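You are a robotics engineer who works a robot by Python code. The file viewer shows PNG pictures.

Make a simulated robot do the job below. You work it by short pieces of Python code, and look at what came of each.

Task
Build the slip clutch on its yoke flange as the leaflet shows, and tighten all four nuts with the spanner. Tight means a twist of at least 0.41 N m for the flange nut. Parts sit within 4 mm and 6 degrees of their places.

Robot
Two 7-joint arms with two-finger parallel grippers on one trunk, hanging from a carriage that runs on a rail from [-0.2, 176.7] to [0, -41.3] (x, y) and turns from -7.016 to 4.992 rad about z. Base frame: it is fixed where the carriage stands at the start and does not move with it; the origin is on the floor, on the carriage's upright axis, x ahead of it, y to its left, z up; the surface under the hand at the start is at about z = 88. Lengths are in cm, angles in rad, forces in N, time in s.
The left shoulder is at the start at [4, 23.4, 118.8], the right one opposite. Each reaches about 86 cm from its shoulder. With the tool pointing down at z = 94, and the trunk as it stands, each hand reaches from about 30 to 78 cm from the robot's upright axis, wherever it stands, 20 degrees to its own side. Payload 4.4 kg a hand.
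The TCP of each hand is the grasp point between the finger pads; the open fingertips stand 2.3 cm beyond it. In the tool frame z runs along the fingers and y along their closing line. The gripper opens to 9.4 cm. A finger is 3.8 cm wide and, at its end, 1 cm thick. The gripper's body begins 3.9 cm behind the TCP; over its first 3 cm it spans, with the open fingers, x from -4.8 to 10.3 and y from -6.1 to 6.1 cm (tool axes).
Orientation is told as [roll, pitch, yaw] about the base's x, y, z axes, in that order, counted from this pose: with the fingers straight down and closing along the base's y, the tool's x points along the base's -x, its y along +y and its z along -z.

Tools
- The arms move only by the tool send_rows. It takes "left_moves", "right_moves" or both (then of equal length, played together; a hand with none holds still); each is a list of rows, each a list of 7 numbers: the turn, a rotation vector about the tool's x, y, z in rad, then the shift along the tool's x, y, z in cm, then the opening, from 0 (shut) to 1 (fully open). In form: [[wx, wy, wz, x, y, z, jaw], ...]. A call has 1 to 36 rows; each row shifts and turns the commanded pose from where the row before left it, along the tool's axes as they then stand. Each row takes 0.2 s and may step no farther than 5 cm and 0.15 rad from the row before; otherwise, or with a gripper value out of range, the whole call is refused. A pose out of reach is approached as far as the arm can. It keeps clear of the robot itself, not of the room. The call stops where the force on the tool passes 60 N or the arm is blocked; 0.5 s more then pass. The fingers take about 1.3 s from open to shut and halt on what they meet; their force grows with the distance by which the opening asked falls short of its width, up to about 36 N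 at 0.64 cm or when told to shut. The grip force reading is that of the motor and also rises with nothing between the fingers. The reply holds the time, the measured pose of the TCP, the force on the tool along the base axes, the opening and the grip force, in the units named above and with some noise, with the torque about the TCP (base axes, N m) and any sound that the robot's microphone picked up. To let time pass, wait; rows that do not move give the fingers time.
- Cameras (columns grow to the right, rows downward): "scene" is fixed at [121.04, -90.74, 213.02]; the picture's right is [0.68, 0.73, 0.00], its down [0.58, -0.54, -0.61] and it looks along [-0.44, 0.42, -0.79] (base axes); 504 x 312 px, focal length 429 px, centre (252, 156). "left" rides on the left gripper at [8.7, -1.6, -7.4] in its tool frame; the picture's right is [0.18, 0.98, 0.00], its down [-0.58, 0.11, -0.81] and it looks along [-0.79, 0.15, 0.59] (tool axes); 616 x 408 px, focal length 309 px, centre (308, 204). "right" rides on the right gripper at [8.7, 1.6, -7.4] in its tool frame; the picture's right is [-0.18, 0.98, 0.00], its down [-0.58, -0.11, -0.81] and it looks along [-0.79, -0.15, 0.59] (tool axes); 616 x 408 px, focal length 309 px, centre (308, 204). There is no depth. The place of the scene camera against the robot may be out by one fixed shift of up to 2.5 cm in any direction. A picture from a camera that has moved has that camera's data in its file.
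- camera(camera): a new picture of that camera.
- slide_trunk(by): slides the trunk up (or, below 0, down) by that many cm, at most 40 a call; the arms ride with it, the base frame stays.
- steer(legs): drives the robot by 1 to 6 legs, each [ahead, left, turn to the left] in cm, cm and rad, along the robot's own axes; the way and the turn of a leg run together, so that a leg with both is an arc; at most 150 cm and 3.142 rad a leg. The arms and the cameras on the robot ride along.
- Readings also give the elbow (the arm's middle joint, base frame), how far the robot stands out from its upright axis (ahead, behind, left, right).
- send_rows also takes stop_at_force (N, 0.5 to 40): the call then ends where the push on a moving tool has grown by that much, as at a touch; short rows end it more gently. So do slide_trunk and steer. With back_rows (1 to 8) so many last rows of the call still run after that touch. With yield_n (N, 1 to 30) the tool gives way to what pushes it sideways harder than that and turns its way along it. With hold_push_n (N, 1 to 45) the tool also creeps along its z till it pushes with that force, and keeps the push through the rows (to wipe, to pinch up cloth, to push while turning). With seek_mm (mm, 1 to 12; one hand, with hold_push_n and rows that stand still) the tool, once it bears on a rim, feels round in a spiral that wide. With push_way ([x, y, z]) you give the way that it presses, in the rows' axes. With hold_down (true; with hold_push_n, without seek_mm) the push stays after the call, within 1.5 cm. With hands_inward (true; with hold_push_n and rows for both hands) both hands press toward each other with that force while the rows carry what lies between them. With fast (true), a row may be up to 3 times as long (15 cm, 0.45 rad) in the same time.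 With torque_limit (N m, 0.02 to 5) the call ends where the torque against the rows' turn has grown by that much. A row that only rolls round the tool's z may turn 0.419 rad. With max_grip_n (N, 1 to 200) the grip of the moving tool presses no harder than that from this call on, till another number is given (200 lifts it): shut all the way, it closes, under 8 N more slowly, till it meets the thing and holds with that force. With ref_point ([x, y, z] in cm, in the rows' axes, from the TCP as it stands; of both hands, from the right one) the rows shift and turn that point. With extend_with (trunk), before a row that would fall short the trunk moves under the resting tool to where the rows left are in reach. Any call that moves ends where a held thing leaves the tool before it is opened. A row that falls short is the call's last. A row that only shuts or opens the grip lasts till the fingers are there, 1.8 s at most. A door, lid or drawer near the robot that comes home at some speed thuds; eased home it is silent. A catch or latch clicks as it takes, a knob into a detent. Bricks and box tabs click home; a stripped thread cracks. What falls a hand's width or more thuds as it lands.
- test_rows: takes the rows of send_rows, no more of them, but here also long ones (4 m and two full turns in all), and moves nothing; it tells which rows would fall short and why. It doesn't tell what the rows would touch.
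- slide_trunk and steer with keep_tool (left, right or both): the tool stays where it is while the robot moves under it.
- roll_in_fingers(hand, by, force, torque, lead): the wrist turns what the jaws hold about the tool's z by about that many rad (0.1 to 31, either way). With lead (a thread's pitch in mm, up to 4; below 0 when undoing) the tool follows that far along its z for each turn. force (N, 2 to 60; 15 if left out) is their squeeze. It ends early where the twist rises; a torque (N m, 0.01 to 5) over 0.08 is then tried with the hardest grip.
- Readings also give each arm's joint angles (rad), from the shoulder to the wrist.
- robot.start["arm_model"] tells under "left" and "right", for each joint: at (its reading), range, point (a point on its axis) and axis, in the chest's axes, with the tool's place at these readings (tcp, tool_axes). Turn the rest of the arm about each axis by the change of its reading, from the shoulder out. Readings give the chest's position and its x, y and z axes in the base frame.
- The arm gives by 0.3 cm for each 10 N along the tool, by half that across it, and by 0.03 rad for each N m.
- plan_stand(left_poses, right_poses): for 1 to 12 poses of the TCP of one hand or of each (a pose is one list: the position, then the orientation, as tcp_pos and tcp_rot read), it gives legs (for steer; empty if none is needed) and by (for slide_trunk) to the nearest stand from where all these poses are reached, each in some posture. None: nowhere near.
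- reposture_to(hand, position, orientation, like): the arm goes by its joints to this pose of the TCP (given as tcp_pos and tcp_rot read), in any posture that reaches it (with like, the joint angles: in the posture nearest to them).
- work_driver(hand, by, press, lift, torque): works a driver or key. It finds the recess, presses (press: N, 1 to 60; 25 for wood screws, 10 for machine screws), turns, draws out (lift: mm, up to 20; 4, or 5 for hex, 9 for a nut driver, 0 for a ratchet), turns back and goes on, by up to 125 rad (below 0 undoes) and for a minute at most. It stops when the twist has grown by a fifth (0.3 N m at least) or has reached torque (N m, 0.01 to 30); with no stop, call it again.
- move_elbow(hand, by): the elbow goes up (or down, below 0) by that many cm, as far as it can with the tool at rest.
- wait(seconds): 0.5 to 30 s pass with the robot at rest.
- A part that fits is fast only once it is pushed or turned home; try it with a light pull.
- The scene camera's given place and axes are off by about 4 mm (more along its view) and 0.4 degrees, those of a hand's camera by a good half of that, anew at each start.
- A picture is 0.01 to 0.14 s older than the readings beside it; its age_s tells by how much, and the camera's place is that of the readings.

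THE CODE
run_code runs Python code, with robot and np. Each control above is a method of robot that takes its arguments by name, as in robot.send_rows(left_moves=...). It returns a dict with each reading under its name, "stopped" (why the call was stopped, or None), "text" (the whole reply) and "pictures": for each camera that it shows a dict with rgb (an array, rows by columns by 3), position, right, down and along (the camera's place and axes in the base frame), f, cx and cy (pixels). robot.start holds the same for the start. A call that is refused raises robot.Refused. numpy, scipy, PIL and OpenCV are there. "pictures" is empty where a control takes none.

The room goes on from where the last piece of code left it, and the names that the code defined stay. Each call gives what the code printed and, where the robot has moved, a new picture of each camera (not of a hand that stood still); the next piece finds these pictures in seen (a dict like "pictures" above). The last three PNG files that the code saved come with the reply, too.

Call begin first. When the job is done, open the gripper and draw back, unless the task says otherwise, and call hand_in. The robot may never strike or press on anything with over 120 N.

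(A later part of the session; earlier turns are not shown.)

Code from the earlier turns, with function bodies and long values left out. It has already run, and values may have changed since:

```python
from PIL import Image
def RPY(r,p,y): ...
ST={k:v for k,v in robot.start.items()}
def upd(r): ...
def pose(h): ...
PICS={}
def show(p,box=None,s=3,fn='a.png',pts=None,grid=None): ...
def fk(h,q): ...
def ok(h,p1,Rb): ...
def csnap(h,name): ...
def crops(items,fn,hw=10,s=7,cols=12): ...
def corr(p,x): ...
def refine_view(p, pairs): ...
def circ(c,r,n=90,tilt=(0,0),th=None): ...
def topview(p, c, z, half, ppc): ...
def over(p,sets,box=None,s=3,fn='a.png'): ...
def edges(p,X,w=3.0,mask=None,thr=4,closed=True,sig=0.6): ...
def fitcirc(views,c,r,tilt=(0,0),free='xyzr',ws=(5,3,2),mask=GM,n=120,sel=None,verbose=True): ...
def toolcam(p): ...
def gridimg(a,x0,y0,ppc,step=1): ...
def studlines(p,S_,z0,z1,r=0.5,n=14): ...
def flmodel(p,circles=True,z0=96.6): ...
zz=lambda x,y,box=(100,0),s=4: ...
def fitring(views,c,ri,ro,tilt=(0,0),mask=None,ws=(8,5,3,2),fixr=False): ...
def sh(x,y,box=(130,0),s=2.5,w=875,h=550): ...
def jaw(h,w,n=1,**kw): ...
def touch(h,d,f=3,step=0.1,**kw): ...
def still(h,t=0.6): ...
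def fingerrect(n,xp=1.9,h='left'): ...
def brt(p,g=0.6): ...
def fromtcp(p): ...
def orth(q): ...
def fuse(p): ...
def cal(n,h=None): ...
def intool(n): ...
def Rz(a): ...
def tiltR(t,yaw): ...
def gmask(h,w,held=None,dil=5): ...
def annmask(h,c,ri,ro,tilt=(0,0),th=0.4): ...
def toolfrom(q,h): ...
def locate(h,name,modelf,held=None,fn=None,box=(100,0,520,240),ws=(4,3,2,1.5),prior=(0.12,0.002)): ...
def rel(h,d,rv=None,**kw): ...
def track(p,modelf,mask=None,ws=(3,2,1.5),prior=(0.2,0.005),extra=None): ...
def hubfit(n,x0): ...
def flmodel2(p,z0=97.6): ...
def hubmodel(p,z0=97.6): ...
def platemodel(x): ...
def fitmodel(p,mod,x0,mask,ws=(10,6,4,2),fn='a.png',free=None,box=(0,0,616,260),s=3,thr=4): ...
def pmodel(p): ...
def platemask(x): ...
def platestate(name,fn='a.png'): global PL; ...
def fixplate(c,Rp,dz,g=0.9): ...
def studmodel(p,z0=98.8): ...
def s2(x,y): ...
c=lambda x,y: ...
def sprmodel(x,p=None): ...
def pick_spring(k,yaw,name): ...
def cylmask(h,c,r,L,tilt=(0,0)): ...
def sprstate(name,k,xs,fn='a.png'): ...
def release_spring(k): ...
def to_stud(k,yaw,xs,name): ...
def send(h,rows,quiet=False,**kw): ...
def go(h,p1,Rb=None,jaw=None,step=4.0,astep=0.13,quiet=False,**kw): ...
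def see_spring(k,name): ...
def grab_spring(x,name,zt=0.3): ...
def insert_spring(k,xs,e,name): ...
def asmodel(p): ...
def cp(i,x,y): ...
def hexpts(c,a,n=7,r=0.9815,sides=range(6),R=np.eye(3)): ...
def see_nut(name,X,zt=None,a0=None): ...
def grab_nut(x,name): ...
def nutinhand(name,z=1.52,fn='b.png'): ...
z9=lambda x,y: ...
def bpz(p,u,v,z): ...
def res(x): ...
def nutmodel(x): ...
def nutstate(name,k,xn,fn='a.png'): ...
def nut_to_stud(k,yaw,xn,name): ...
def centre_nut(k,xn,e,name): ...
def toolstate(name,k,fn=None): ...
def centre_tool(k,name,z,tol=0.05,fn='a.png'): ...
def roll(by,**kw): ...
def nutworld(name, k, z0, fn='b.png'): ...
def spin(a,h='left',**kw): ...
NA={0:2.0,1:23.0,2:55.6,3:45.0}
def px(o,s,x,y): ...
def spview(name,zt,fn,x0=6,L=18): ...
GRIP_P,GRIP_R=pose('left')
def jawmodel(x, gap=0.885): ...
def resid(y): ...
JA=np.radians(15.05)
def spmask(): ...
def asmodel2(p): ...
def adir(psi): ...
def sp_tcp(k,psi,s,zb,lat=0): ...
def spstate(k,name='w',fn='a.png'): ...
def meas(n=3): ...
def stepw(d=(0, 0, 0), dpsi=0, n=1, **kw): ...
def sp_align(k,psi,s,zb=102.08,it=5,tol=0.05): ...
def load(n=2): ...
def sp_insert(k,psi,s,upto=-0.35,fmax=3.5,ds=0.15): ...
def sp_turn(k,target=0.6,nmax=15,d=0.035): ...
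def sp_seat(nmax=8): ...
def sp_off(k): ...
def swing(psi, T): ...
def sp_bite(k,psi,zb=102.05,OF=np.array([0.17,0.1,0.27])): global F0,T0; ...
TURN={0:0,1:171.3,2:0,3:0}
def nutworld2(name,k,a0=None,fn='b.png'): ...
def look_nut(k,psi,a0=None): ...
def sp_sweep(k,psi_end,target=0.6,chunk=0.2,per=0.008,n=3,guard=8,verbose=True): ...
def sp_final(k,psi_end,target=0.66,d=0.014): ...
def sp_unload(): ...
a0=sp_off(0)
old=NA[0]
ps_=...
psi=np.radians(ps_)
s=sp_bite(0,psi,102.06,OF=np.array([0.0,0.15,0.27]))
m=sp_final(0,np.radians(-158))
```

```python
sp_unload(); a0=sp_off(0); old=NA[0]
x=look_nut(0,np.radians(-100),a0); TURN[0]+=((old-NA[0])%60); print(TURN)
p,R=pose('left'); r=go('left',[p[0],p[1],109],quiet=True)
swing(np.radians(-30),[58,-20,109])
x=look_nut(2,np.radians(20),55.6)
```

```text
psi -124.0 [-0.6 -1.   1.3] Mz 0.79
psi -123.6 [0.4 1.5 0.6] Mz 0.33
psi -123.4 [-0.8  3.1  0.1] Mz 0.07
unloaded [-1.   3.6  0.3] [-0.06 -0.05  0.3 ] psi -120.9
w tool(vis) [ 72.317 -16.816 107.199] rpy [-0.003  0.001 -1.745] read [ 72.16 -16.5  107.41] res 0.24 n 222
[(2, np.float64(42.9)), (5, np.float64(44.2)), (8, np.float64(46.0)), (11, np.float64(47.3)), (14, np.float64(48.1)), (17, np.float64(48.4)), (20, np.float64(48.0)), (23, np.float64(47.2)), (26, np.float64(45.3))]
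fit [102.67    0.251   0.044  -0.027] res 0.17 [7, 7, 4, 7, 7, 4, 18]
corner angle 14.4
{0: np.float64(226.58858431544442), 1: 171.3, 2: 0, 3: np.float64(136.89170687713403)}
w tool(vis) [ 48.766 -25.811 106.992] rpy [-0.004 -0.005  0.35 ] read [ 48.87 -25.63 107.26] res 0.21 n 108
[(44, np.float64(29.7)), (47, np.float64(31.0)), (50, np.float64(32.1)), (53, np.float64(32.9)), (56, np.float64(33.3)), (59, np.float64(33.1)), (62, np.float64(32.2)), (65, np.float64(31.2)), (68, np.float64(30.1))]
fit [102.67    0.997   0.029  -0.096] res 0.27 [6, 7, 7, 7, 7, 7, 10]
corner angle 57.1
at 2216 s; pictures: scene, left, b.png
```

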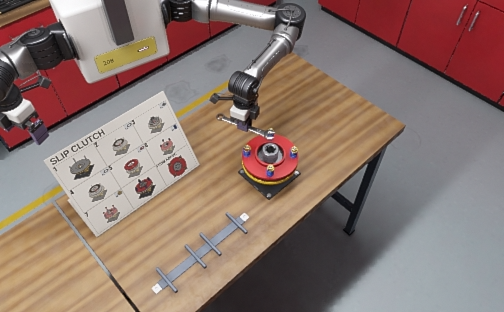

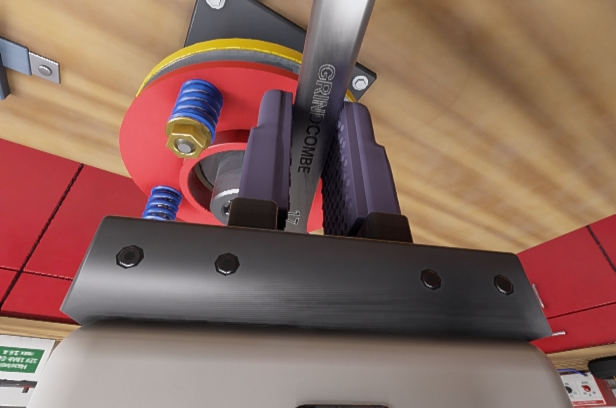

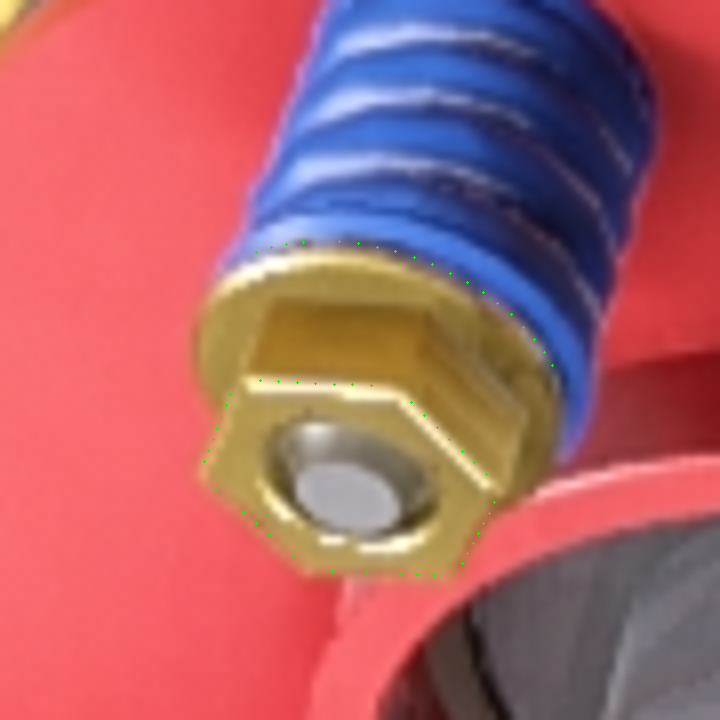

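```python
psi=np.radians(56.5)-JA; print(np.degrees(psi))
s=sp_bite(2,psi,102.08,OF=np.array([0.15,0.15,0.27]))
assert s<0.2
stepw(-adir(psi)[0]*0.08)
m=sp_sweep(2,np.radians(-55),0.3,n=4)
print(m)
```

```text
41.45
[1.379, 0.578, -1.504, 1.991, 1.408, -1.607, 2.323] [43.79, -6.49, 123.0]
w tool(vis) [ 46.184 -38.873 104.311] rpy [0.002 0.004 0.728] read [ 46.25 -38.65 104.44] res 0.00 n 3
  jaw short 2.699 lateral -0.095 underside z 102.253 dir 56.8  read-vis [0.07 0.22 0.13]
w tool(vis) [ 46.298 -38.493 104.181] rpy [0.002 0.004 0.729] read [ 46.37 -38.25 104.2 ] res 0.00 n 0
  jaw short 2.319 lateral 0.021 underside z 102.121 dir 56.8  read-vis [0.07 0.24 0.02]
zero [-0.06 -0.31 -1.34] [0.002 0.021 0.011]
s 2.17 F(a,b,z) [ 0.2  0.2 -0.3] Tz -0.02 Tb 0.00 [ 46.51 -38.25 104.32]
s 2.02 F(a,b,z) [ 0.1 -0.1 -0.2] Tz -0.02 Tb -0.01 [ 46.64 -38.05 104.24]
s 1.87 F(a,b,z) [-2.1  0.1 -0.8] Tz -0.02 Tb 0.08 [ 46.63 -38.01 104.28]
s 1.72 F(a,b,z) [-4.   1.   1.1] Tz 0.00 Tb 0.05 [ 46.62 -38.   104.27]
s 1.57 F(a,b,z) [-5.6  0.5  1.3] Tz -0.12 Tb 0.03 [ 46.58 -37.96 104.26]
w tool(vis) [ 46.523 -38.315 104.018] rpy [-0.001  0.009  0.723] read [ 46.58 -37.96 104.26] res 0.21 n 3
  jaw short 2.070 lateral -0.137 underside z 101.911 dir 56.5  read-vis [0.06 0.35 0.24]
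Traceback (most recent call last):
  File "code154", line 4, in <module>
    assert s<0.2
           ^^^^^
AssertionError
at 2234 s; pictures: scene, left
```

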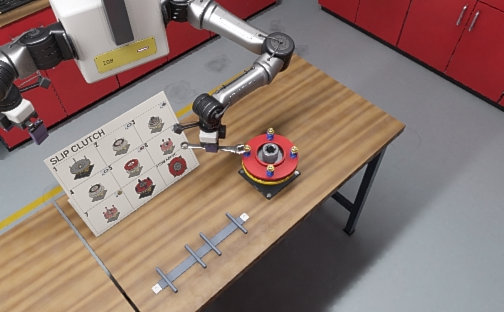

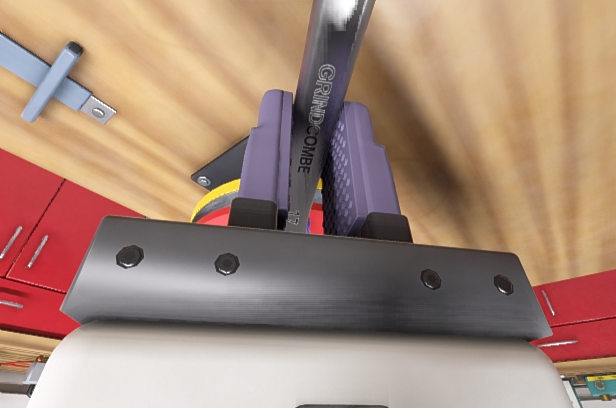

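```python
a,b=adir(psi)
stepw(-a*0.7,n=3); stepw([0,0,0.2]+0.05*b,n=2)
def sp_slide(k,psi,s):
    a,b=adir(psi)
    while s>-0.6:
        ds=0.15 if (s>1.3 or s<0.3) else 0.3
        stepw(a*ds,n=2);s-=ds
        f,Tq,M,Pp,ps=load(2)
        print('s %.2f'%s,'F(a,b,z)',f.round(1),'Tz %.2f'%Tq[2],'Tb %.2f'%(Tq@b),Pp.round(2))
        if f[0]<(-5 if s>0.3 else -2.5) or abs(Tq[2])>0.5 or abs(Tq@b)>0.35: break
        if s<1.6 and abs(Tq[2])>0.08: stepw(b*np.clip(Tq[2]*0.35,-.08,.08))
    spstate(k,fn=None);return s
s=sp_slide(2,psi,2.35)
```

```text
s 2.20 F(a,b,z) [0.4 0.5 0.1] Tz -0.02 Tb 0.03 [ 46.49 -38.16 104.52]
s 2.05 F(a,b,z) [ 0.7  0.2 -0.5] Tz -0.03 Tb 0.03 [ 46.54 -38.05 104.44]
s 1.90 F(a,b,z) [-0.3 -0.2  0.4] Tz -0.02 Tb -0.00 [ 46.61 -37.94 104.46]
s 1.75 F(a,b,z) [ 0.3 -0.3  0. ] Tz -0.06 Tb 0.00 [ 46.63 -37.86 104.41]
s 1.60 F(a,b,z) [-0.2 -1.1 -0.7] Tz -0.17 Tb -0.03 [ 46.82 -37.64 104.44]
s 1.45 F(a,b,z) [-0.6 -0.7 -0.1] Tz -0.10 Tb 0.01 [ 46.92 -37.5  104.41]
s 1.30 F(a,b,z) [0.3 0.  0.4] Tz -0.04 Tb 0.03 [ 46.92 -37.4  104.47]
s 1.15 F(a,b,z) [0.1 0.  0.6] Tz -0.01 Tb -0.02 [ 47.08 -37.43 104.51]
s 0.85 F(a,b,z) [ 0.3 -1.3  0.5] Tz -0.21 Tb -0.05 [ 47.12 -37.09 104.47]
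s 0.55 F(a,b,z) [-0.3 -1.8 -1.2] Tz -0.16 Tb 0.01 [ 47.36 -36.79 104.44]
s 0.25 F(a,b,z) [0.2 0.5 0.5] Tz -0.02 Tb -0.02 [ 47.49 -36.64 104.39]
s 0.10 F(a,b,z) [-0.8  1.8  0.3] Tz 0.12 Tb -0.05 [ 47.64 -36.66 104.4 ]
s -0.05 F(a,b,z) [ 0.3 -0.1 -0.1] Tz -0.01 Tb -0.01 [ 47.71 -36.39 104.53]
s -0.20 F(a,b,z) [-1.8 -0.2 -0.8] Tz -0.06 Tb 0.04 [ 47.59 -36.29 104.4 ]
s -0.35 F(a,b,z) [-4.2  0.7  0.8] Tz -0.07 Tb 0.01 [ 47.6  -36.29 104.38]
w tool(vis) [ 47.526 -36.628 104.129] rpy [-0.001  0.008  0.726] read [ 47.6  -36.29 104.37] res 0.09 n 10
  jaw short 0.100 lateral -0.017 underside z 102.036 dir 56.6  read-vis [0.07 0.34 0.24]
at 2263 s; pictures: scene, left
```

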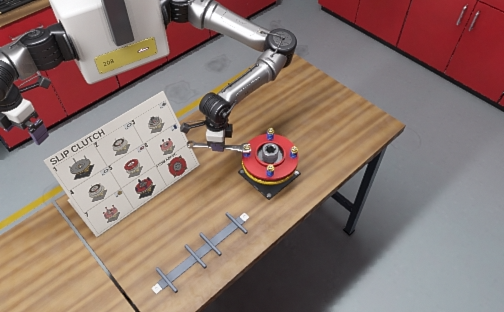

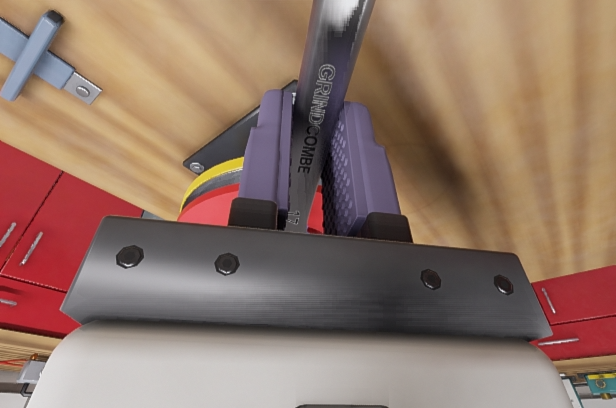

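```python
stepw(-adir(psi)[0]*0.05)
m=sp_sweep(2,np.radians(-55),0.3,n=4)
print(m)
```

```text
psi 30.1 F(a,b,z) [-2.1 -0.9 -1. ] Tz -0.16 Mz -0.03 Mxy [-0.01 -0.02] z 104.31 j [-1.541, 2.047] elb 121.67 
psi 18.4 F(a,b,z) [-0.1 -1.4 -2.2] Tz -0.07 Mz 0.06 Mxy [-0.02 -0.04] z 104.40 j [-1.532, 1.847] elb 122.05 
psi 6.9 F(a,b,z) [-1.4 -0.2 -1.2] Tz -0.06 Mz -0.01 Mxy [-0.04 -0.06] z 104.37 j [-1.508, 1.637] elb 123.0 
psi -4.2 F(a,b,z) [-3.1 -0.9 -0.7] Tz -0.07 Mz 0.07 Mxy [-0.13 -0.02] z 104.36 j [-1.503, 1.414] elb 123.72 
psi -16.0 F(a,b,z) [-0.6 -2.2 -0.6] Tz -0.12 Mz 0.09 Mxy [0.02 0.02] z 104.35 j [-1.491, 1.168] elb 123.69 
psi -27.4 F(a,b,z) [-1.1 -1.9 -2.1] Tz -0.14 Mz 0.05 Mxy [ 0.07 -0.09] z 104.39 j [-1.48, 0.916] elb 124.15 
psi -38.7 F(a,b,z) [-0.5 -1.6 -0.9] Tz -0.02 Mz 0.13 Mxy [ 0.03 -0.07] z 104.32 j [-1.463, 0.665] elb 124.65 
psi -50.2 F(a,b,z) [0.  0.1 1.3] Tz 0.21 Mz 0.21 Mxy [0.06 0.02] z 104.30 j [-1.45, 0.41] elb 124.97 
psi -55.6 F(a,b,z) [ 0.5 -0.7 -0.4] Tz 0.14 Mz 0.19 Mxy [ 0.05 -0.  ] z 104.25 j [-1.449, 0.286] elb 125.38 
None
at 2327 s; pictures: scene, left
```

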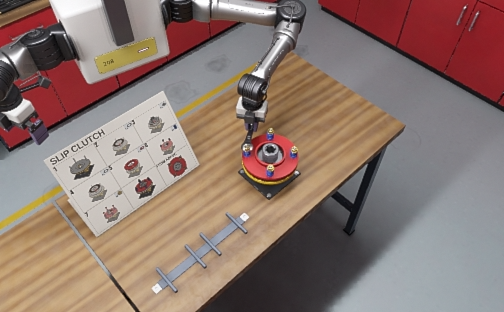

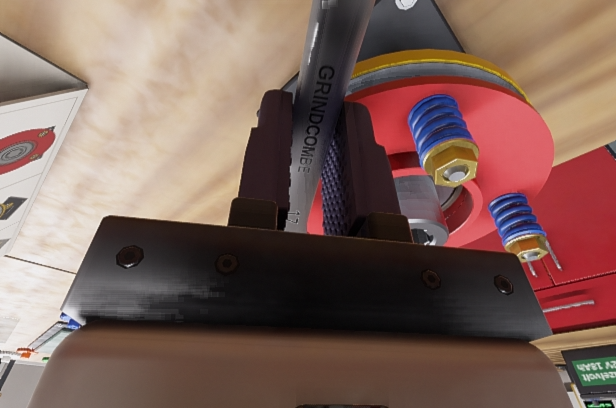

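```python
a0=sp_off(2); old=NA[2]
r=upd(robot.move_elbow(hand='left',by=4))
x=look_nut(2,np.radians(20),a0); TURN[2]+=60+((old-NA[2])%60); print(TURN)
psi=np.radians(NA[2]+60)-JA; print(np.degrees(psi))
assert 55<np.degrees(psi)<80
s=sp_bite(2,psi,102.12,OF=np.array([0.1,0.25,0.3]))
```

```text
unloaded [ 0.1  0.5 -0.2] [ 0.   -0.02  0.01] psi -53.2
w tool(vis) [ 48.716 -25.89  107.154] rpy [-0.002  0.002  0.344] read [ 48.87 -25.64 107.31] res 0.23 n 101
[(10, np.float64(30.2)), (13, np.float64(31.6)), (16, np.float64(32.7)), (19, np.float64(33.6)), (22, np.float64(34.7)), (25, np.float64(34.2)), (28, np.float64(33.4)), (31, np.float64(32.8)), (34, np.float64(31.6))]
fit [102.67    0.376   0.001  -0.1  ] res 0.20 [7, 7, 7, 7, 7, 7, 10]
corner angle 21.6
{0: np.float64(226.58858431544442), 1: 171.3, 2: np.float64(95.55884333946352), 3: np.float64(136.89170687713403)}
66.51897439218936
[1.56, 0.492, -1.695, 1.794, 1.529, -1.447, 2.669] [45.3, -9.62, 127.84]
w tool(vis) [ 50.582 -41.592 104.295] rpy [ 0.004 -0.003  1.162] read [ 50.72 -41.22 104.58] res 0.21 n 9
  jaw short 2.813 lateral -0.055 underside z 102.302 dir 21.6  read-vis [0.14 0.37 0.29]
w tool(vis) [ 50.683 -41.11  104.144] rpy [ 0.004 -0.002  1.164] read [ 50.73 -40.77 104.42] res 0.09 n 12
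  jaw short 2.319 lateral -0.065 underside z 102.147 dir 21.7  read-vis [0.05 0.34 0.28]
w tool(vis) [ 50.586 -41.142 104.08 ] rpy [ 0.003 -0.003  1.162] read [ 50.73 -40.8  104.31] res 0.11 n 11
  jaw short 2.367 lateral 0.006 underside z 102.087 dir 21.6  read-vis [0.14 0.34 0.23]
zero [-0.05  0.1  -1.18] [-0.015  0.005  0.004]
s 2.22 F(a,b,z) [ 0.1 -0.1  0.1] Tz -0.02 Tb -0.02 [ 50.77 -40.55 104.26]
s 2.07 F(a,b,z) [-0.4 -0.4 -0.3] Tz -0.01 Tb -0.04 [ 50.77 -40.49 104.52]
s 1.92 F(a,b,z) [-1.2 -1.1  0.7] Tz -0.12 Tb -0.03 [ 50.68 -40.3  104.34]
s 1.77 F(a,b,z) [-2.9 -0.5 -0.3] Tz -0.16 Tb 0.11 [ 50.66 -40.32 104.39]
s 1.62 F(a,b,z) [ 0.7 -2.1  0.2] Tz -0.16 Tb -0.01 [ 50.82 -40.   104.36]
s 1.47 F(a,b,z) [-0.6 -1.7  0.2] Tz -0.19 Tb 0.01 [ 50.67 -39.94 104.46]
s 1.17 F(a,b,z) [ 0.2 -1.  -0.2] Tz -0.11 Tb 0.01 [ 50.92 -39.47 104.44]
s 0.87 F(a,b,z) [ 0.3 -0.5 -0.3] Tz -0.04 Tb -0.00 [ 50.97 -39.32 104.42]
s 0.57 F(a,b,z) [-0.3 -0.4 -0.1] Tz -0.10 Tb -0.04 [ 50.8  -39.04 104.33]
s 0.27 F(a,b,z) [-0.5  0.4 -0.1] Tz 0.09 Tb 0.00 [ 50.99 -38.87 104.44]
s 0.12 F(a,b,z) [-0.2  0.2 -0.2] Tz 0.04 Tb -0.02 [ 51.05 -38.58 104.54]
s -0.03 F(a,b,z) [-1.4 -0.2  0.4] Tz -0.03 Tb 0.04 [ 51.12 -38.5  104.41]
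s -0.18 F(a,b,z) [-4.5  0.1  1.7] Tz -0.06 Tb 0.02 [ 51.11 -38.48 104.42]
w tool(vis) [ 50.901 -38.851 104.21 ] rpy [0.001 0.002 1.155] read [ 51.11 -38.48 104.42] res 0.05 n 14
  jaw short 0.080 lateral -0.041 underside z 102.174 dir 21.2  read-vis [0.21 0.37 0.21]
at 2373 s; pictures: scene, left, b.png
```

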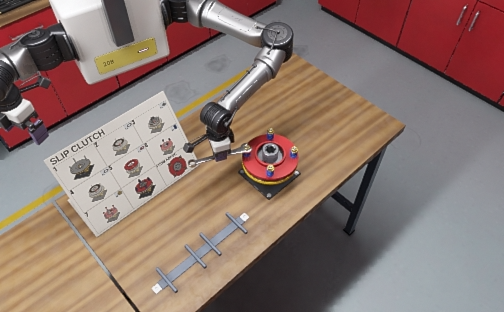

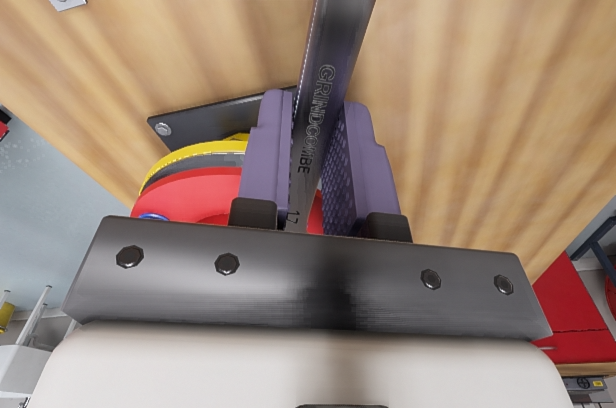

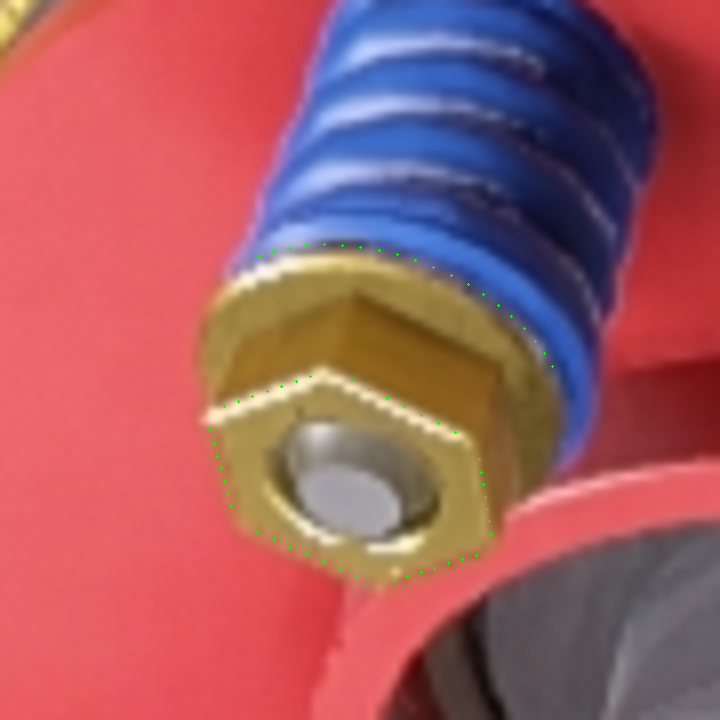

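```python
stepw(-adir(psi)[0]*0.05)
m=sp_sweep(2,np.radians(31),0.36,chunk=0.15,n=4)
print(m)
if m is None or m<0.66:
    m=sp_final(2,np.radians(-55),d=0.012); print(m)
```

```text
psi 58.1 F(a,b,z) [-3.7 -1.2  0.1] Tz 0.12 Mz 0.31 Mxy [-0.01 -0.12] z 104.40 j [-1.393, 2.505] elb 126.56 
psi 49.4 F(a,b,z) [-3.2 -1.5  0.3] Tz 0.04 Mz 0.25 Mxy [-0.01 -0.11] z 104.46 j [-1.391, 2.381] elb 126.74 
psi 40.9 F(a,b,z) [-2.4 -3.3 -0.9] Tz 0.04 Mz 0.38 Mxy [0.06 0.05] z 104.47 j [-1.391, 2.253] elb 126.5 
0.3846239824436413
check psi -12.3 [-1.3 -5.1  0.2] Tz 0.48 Mz 0.97
[(40.1, 0.43), (39.4, 0.47), (38.8, 0.41), (38.2, 0.48), (37.6, 0.42), (36.7, 0.39), (36.4, 0.41), (35.8, 0.37), (34.6, 0.33), (34.3, 0.36), (33.2, 0.34), (32.5, 0.31), (32.1, 0.4), (31.7, 0.47), (30.3, 0.39), (29.9, 0.37), (29.2, 0.55), (28.6, 0.37), (27.9, 0.37), (27.3, 0.52), (26.5, 0.4), (26.1, 0.38), (25.2, 0.37), (24.6, 0.47), (23.8, 0.52), (22.7, 0.36), (22.4, 0.35), (21.4, 0.29), (20.9, 0.22), (20.4, 0.33), (19.8, 0.4), (18.8, 0.26), (18.0, 0.39), (17.8, 0.42), (16.4, 0.23), (16.0, 0.36), (15.3, 0.35), (14.8, 0.43), (14.2, 0.4), (13.0, 0.39), (12.5, 0.33), (12.2, 0.32), (10.9, 0.39), (10.7, 0.35), (10.0, 0.43), (9.2, 0.44), (8.4, 0.57), (7.4, 0.35), (7.2, 0.36), (6.0, 0.4), (5.6, 0.37), (5.1, 0.39), (4.6, 0.46), (3.7, 0.49), (3.2, 0.5), (2.2, 0.36), (1.8, 0.35), (0.6, 0.41), (0.2, 0.33), (-0.5, 0.38), (-1.7, 0.37), (-2.0, 0.33), (-2.3, 0.34), (-3.3, 0.41), (-3.7, 0.31), (-4.8, 0.41), (-5.3, 0.37), (-6.3, 0.45), (-6.7, 0.4), (-7.2, 0.41), (-8.2, 0.38), (-8.6, 0.42), (-9.4, 0.53), (-10.1, 0.43), (-10.7, 0.4), (-11.4, 0.33), (-11.7, 0.49), (-12.3, 1.07)]
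0.9742237881105682
at 2536 s; pictures: scene, left
```

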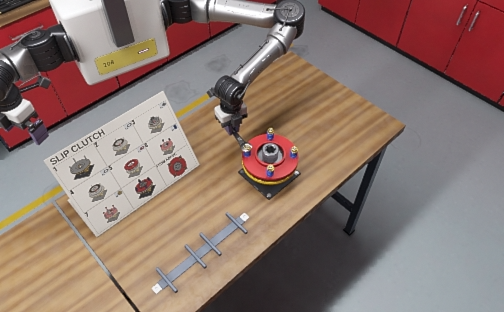

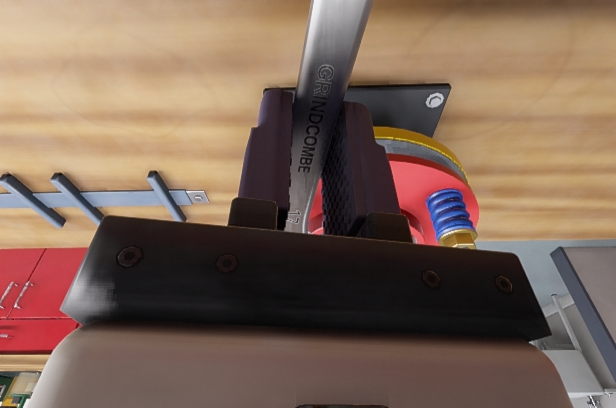

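```python
sp_unload(); a0=sp_off(2); old=NA[2]
x=look_nut(2,np.radians(20),a0); TURN[2]+=60+((old-NA[2])%60); print(TURN)
prev=dict(NA);ims=[]
for k,ps_ in ((2,20),(3,85),(1,-40),(0,-100)):
    x=look_nut(k,np.radians(ps_),prev[k]); ims.append(np.array(Image.open('b.png').resize((480,480))))
print({k:(round(prev[k],1),round(NA[k],1)) for k in range(4)})
Image.fromarray(np.hstack(ims)).save('b.png')
```

```text
psi -11.9 [-1.1 -4.4 -0.4] Mz 0.63
psi -11.7 [-2.1 -2.6  0.2] Mz 0.37
psi -11.3 [ 0.1 -1.2 -0.1] Mz 0.01
unloaded [-0.5 -2.  -0.2] [-0.02  0.01 -0.18] psi -9.3
w tool(vis) [ 48.873 -25.819 107.248] rpy [0.005 0.003 0.352] read [ 49.   -25.45 107.41] res 0.20 n 101
[(-6, np.float64(30.2)), (-3, np.float64(31.2)), (0, np.float64(32.4)), (3, np.float64(33.5)), (6, np.float64(34.3)), (9, np.float64(34.2)), (12, np.float64(33.4)), (15, np.float64(32.3)), (18, np.float64(31.3))]
fit [102.67    0.147   0.022  -0.11 ] res 0.31 [7, 7, 7, 7, 7, 7, 9]
corner angle 8.5
{0: np.float64(226.58858431544442), 1: 171.3, 2: np.float64(168.67761387094433), 3: np.float64(136.89170687713403)}
w tool(vis) [ 48.834 -26.013 107.105] rpy [-0.001 -0.007  0.346] read [ 48.8  -25.74 107.32] res 0.21 n 97
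[(-4, np.float64(29.9)), (-1, np.float64(30.8)), (2, np.float64(31.5)), (5, np.float64(32.0)), (8, np.float64(31.9)), (11, np.float64(31.4)), (14, np.float64(30.6)), (17, np.float64(29.6)), (20, np.float64(28.6))]
fit [102.67    0.163   0.049  -0.121] res 0.26 [7, 7, 7, 7, 6, 4, 10]
corner angle 9.3
w tool(vis) [ 59.388 -33.381 107.204] rpy [-0.001  0.009  1.483] read [ 59.42 -33.1  107.47] res 0.23 n 120
[(16, np.float64(31.4)), (19, np.float64(32.6)), (22, np.float64(34.1)), (25, np.float64(35.0)), (28, np.float64(35.7)), (31, np.float64(35.1)), (34, np.float64(34.5)), (37, np.float64(33.3)), (40, np.float64(31.9))]
fit [102.67    0.509   0.067  -0.093] res 0.23 [6, 7, 7, 7, 7, 6, 11]
corner angle 29.2
w tool(vis) [ 55.675 -12.059 107.19 ] rpy [-0.001 -0.    -0.702] read [ 55.76 -12.04 107.31] res 0.26 n 187
[(20, np.float64(41.5)), (23, np.float64(43.7)), (26, np.float64(45.5)), (29, np.float64(47.4)), (32, np.float64(48.3)), (35, np.float64(48.1)), (38, np.float64(46.7)), (41, np.float64(44.6)), (44, np.float64(42.6))]
fit [102.67    0.571   0.018  -0.04 ] res 0.19 [7, 7, 7, 7, 7, 7, 20]
corner angle 32.7
w tool(vis) [ 71.969 -16.57  107.304] rpy [ 0.002 -0.001 -1.744] read [ 71.94 -16.19 107.47] res 0.25 n 218
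[(2, np.float64(43.3)), (5, np.float64(44.0)), (8, np.float64(45.7)), (11, np.float64(47.5)), (14, np.float64(48.8)), (17, np.float64(49.2)), (20, np.float64(48.9)), (23, np.float64(47.8)), (26, np.float64(46.4))]
fit [102.67    0.261   0.026  -0.028] res 0.19 [7, 7, 4, 7, 7, 7, 19]
corner angle 15.0
{0: (np.float64(14.4), np.float64(15.0)), 1: (np.float64(31.7), np.float64(32.7)), 2: (np.float64(8.5), np.float64(9.3)), 3: (np.float64(28.3), np.float64(29.2))}
at 2561 s; pictures: scene, left, b.png
```

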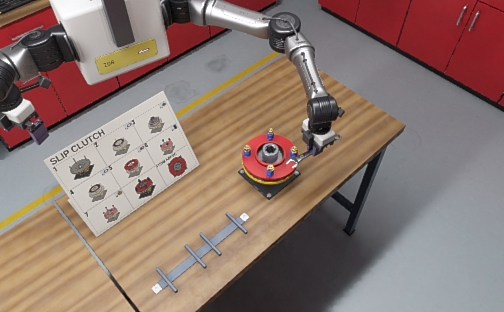

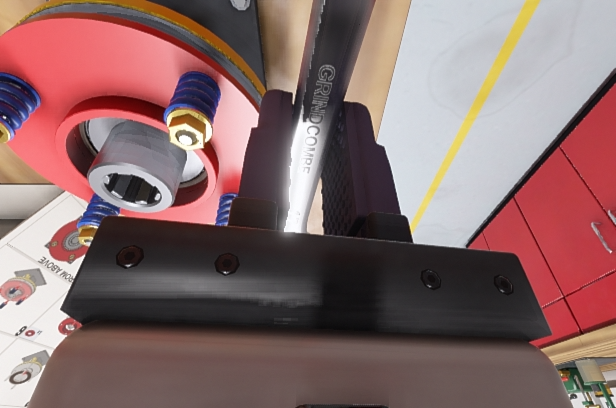

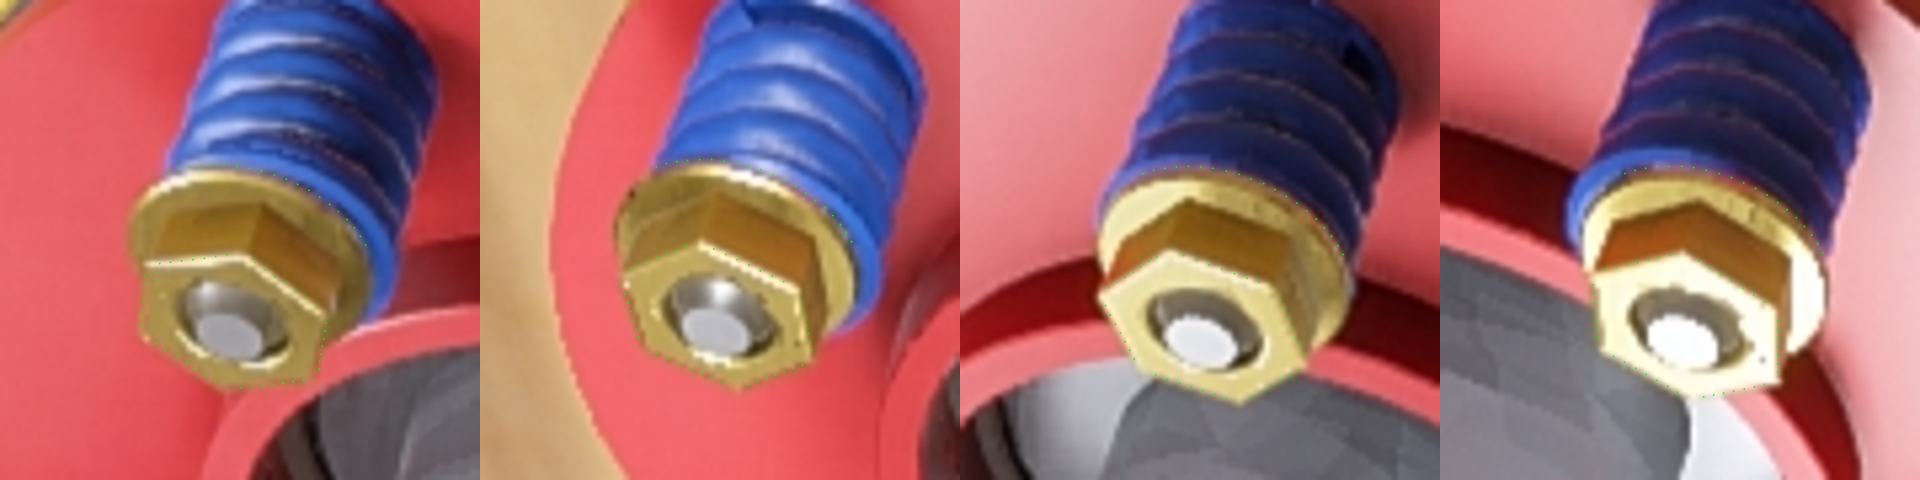

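```python
p,R=pose('left'); r=go('left',[p[0],p[1],111],quiet=True)
swing(np.radians(0),[60,-28,111])
swing(1.147,[53,-52,111]); print(ST['left_joint angles'],ST['left_elbow'])
R=RPY(0,0,1.147)
r=go('left',[GRIP_P[0]+0.1,GRIP_P[1],104],R,quiet=True)
r=go('left',[GRIP_P[0]+0.1,GRIP_P[1],91.5],R,step=1.5,stop_at_force=6)
print(ST['left_joint angles'],ST['left_elbow'])
r=touch('left',[0,0,-1.5],f=3,step=0.05)
still('left')
```

```text
[1.649, 0.209, -1.719, 1.47, 1.662, -1.45, 2.59] [45.75, -20.24, 131.02]
left t 2574.5 pos [50.18, -56.8, 91.65] rot [-0.002, 0.003, 1.153] F [-0.7, -0.2, -1.2] T [-0.01, 0.01, -0.02] w 1.72 g 36.0 STOP: None
[1.344, 0.023, -1.861, 1.23, 1.445, -1.218, 2.611] [43.84, -26.71, 119.27]
left t 2579.9 pos [50.14, -56.75, 90.43] rot [-0.004, 0.006, 1.152] F [-0.4, 1.0, -1.4] T [0.02, -0.02, 0.0] w 1.72 g 36.2 STOP: stopped in row 24 (left hand): the force on the tool changed by as much as was asked; the commanded pose now lies on the row's line, as far along as the tool got
left t 2580.5 pos [50.17, -56.78, 90.44] rot [0.001, -0.002, 1.151] F [0.1, -0.8, -0.2] T [-0.15, 0.01, 0.04] w 1.72 g 36.1 STOP: None
at 2580 s; pictures: scene, left
```

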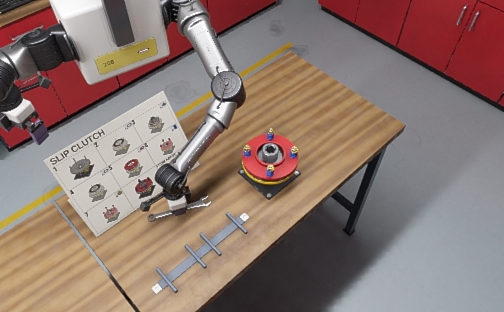

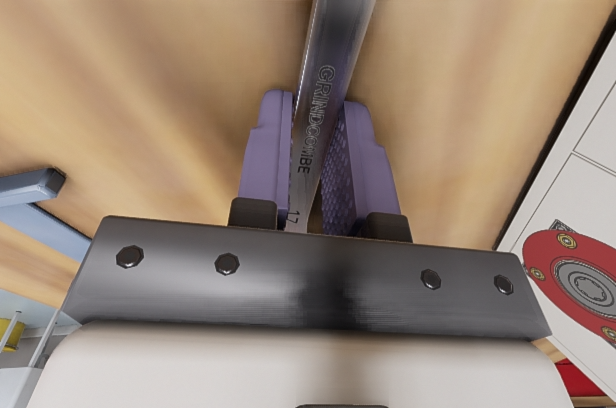

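```python
r=jaw('left',4.0,4)
r=rel('left',[0,0,9],step=1.5,quiet=True); still('left'); csnap('left','fs')
r=go('left',[54,-52,111],quiet=True)
r=upd(robot.move_elbow(hand='left',by=4))
swing(np.radians(20),[56,-34,113])
r=jaw('left',9.4,1,quiet=True)
# side view of the stack
r=go('left',[47,-8,113],RPY(0,0,-0.85),quiet=True)
r=go('left',[46,-8.5,101.5],RPY(0,0,-0.85),step=2,stop_at_force=6,quiet=True); still('left'); csnap('left','f1')
r=go('left',[46,-8.5,113],quiet=True)
r=go('left',[58.5,-22.5,114],RPY(0,0.3,-0.3),quiet=True); still('left'); csnap('left','f2')
show(PICS['fs'],(100,0,520,250),2.5,'a.png'); show(PICS['f1'],(130,40,490,250),4.5,'b.png'); show(PICS['f2'],(130,0,490,250),4,'c.png')
```

```text
left t 2581.8 pos [50.17, -56.78, 90.44] rot [0.001, -0.002, 1.151] F [1.6, 0.2, -0.1] T [-0.01, 0.02, 0.02] w 4.03 g 0.1 STOP: None
left t 2584.6 pos [50.11, -56.79, 99.34] rot [0.001, -0.002, 1.151] F [0.4, -0.9, -0.4] T [-0.02, -0.01, -0.01] w 4.03 g 0.0 STOP: None
left t 2598.2 pos [46.14, -8.48, 101.5] rot [0.003, -0.002, -0.847] F [0.1, -0.2, -0.4] T [0.0, -0.03, 0.04] w 9.35 g 0.1 STOP: None
left t 2601.3 pos [58.42, -22.57, 113.81] rot [0.0, 0.31, -0.302] F [0.3, -0.3, -0.5] T [-0.03, 0.02, 0.0] w 9.35 g 0.0 STOP: None
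at 2601 s; pictures: scene, left, a.png, b.png, c.png
```

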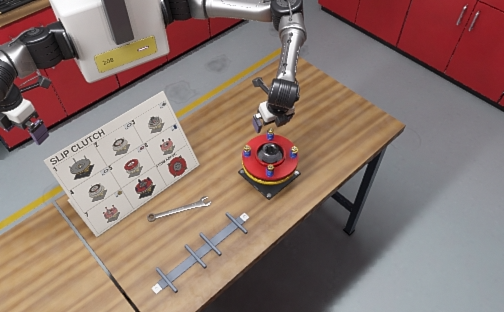

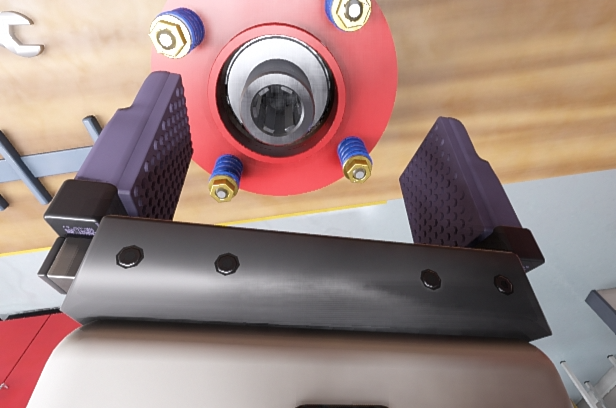

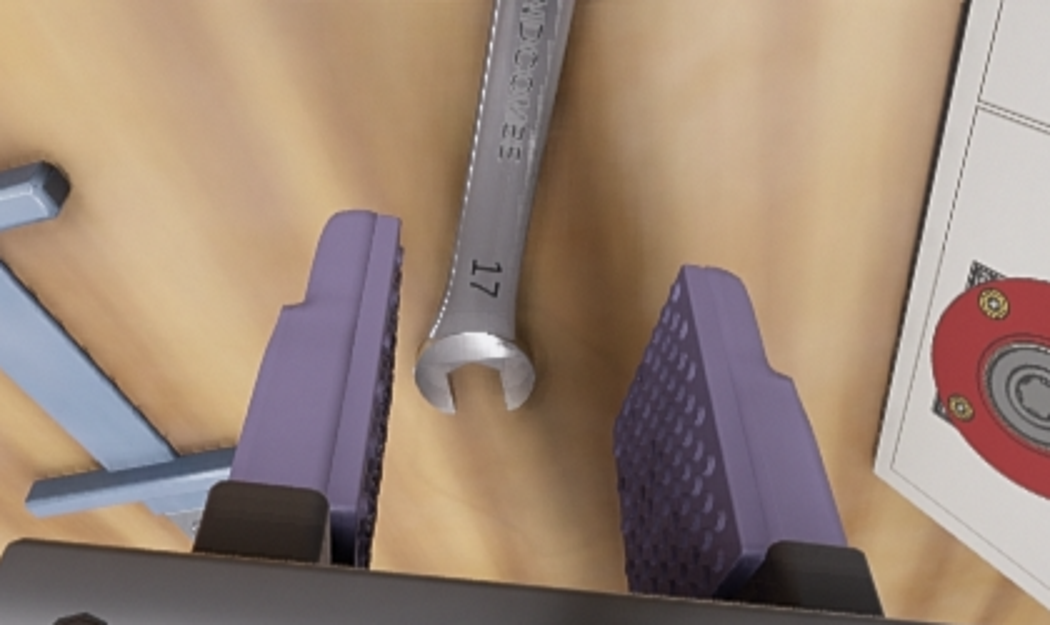

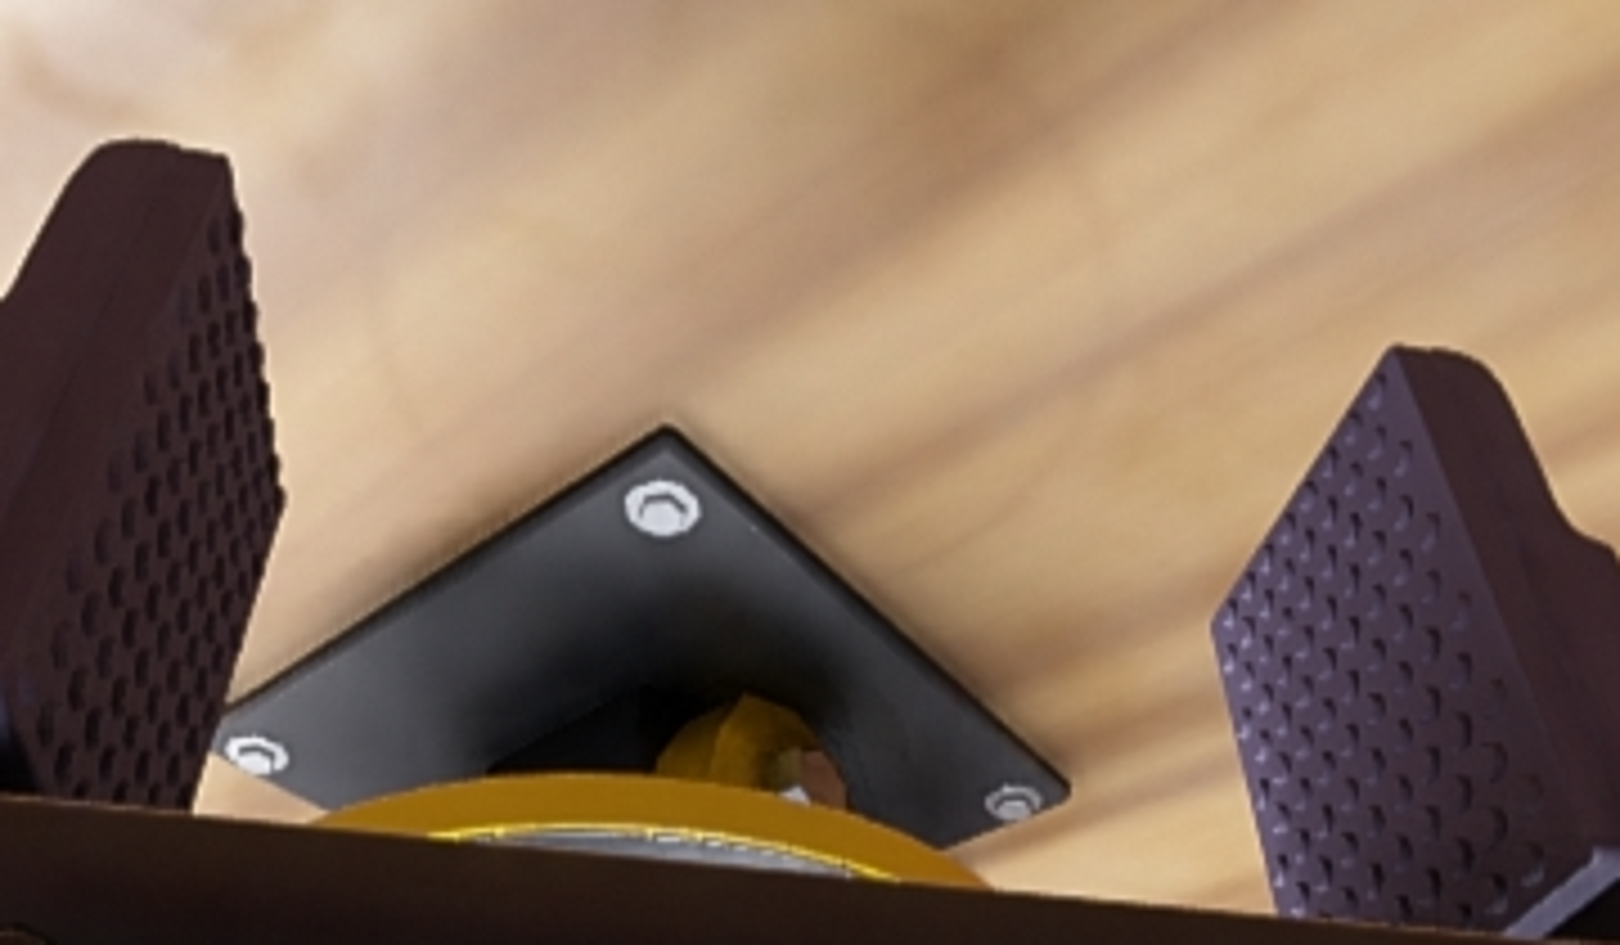

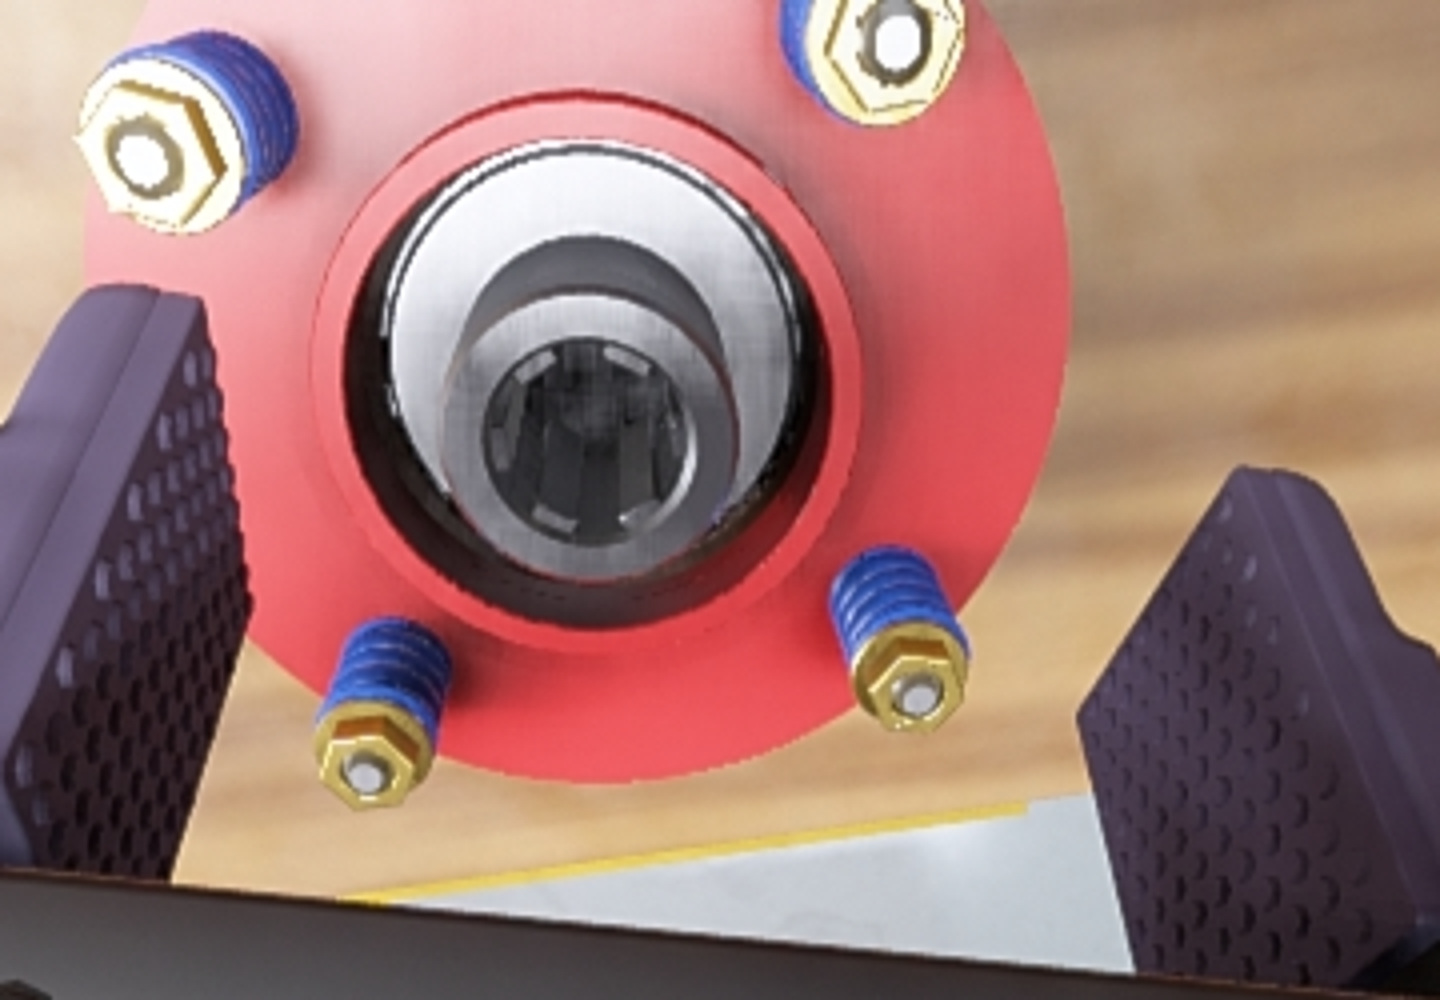

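```python
r=go('left',[52,-10,117],RPY(0,0,-0.3),quiet=True)
r=go('left',[42,10,117],RPY(0,0,0))
still('left',2.0)
s1=robot.camera(camera='scene')['pictures']['scene']['rgb']; s0=robot.start['pictures']['scene']['rgb']
Image.fromarray(np.vstack([s0[40:312,30:420],s1[40:312,30:420]])).resize((1170,1632),Image.BICUBIC).save('a.png')
print(ST['left_width'],ST['right_width'],ST['right_tcp_pos'])
```

```text
left t 2604.2 pos [42.13, 10.24, 116.69] rot [0.002, 0.003, -0.01] F [0.2, 0.5, -0.3] T [0.04, 0.0, 0.03] w 9.35 g 0.0 STOP: None
left t 2606.2 pos [42.16, 10.19, 116.68] rot [0.003, 0.005, -0.01] F [-0.2, -1.2, 0.4] T [0.02, 0.0, 0.0] w 9.35 g 0.1 STOP: None
9.35 9.4 [27.22, -81.82, 130.15]
at 2606 s; pictures: scene, left, a.png
```

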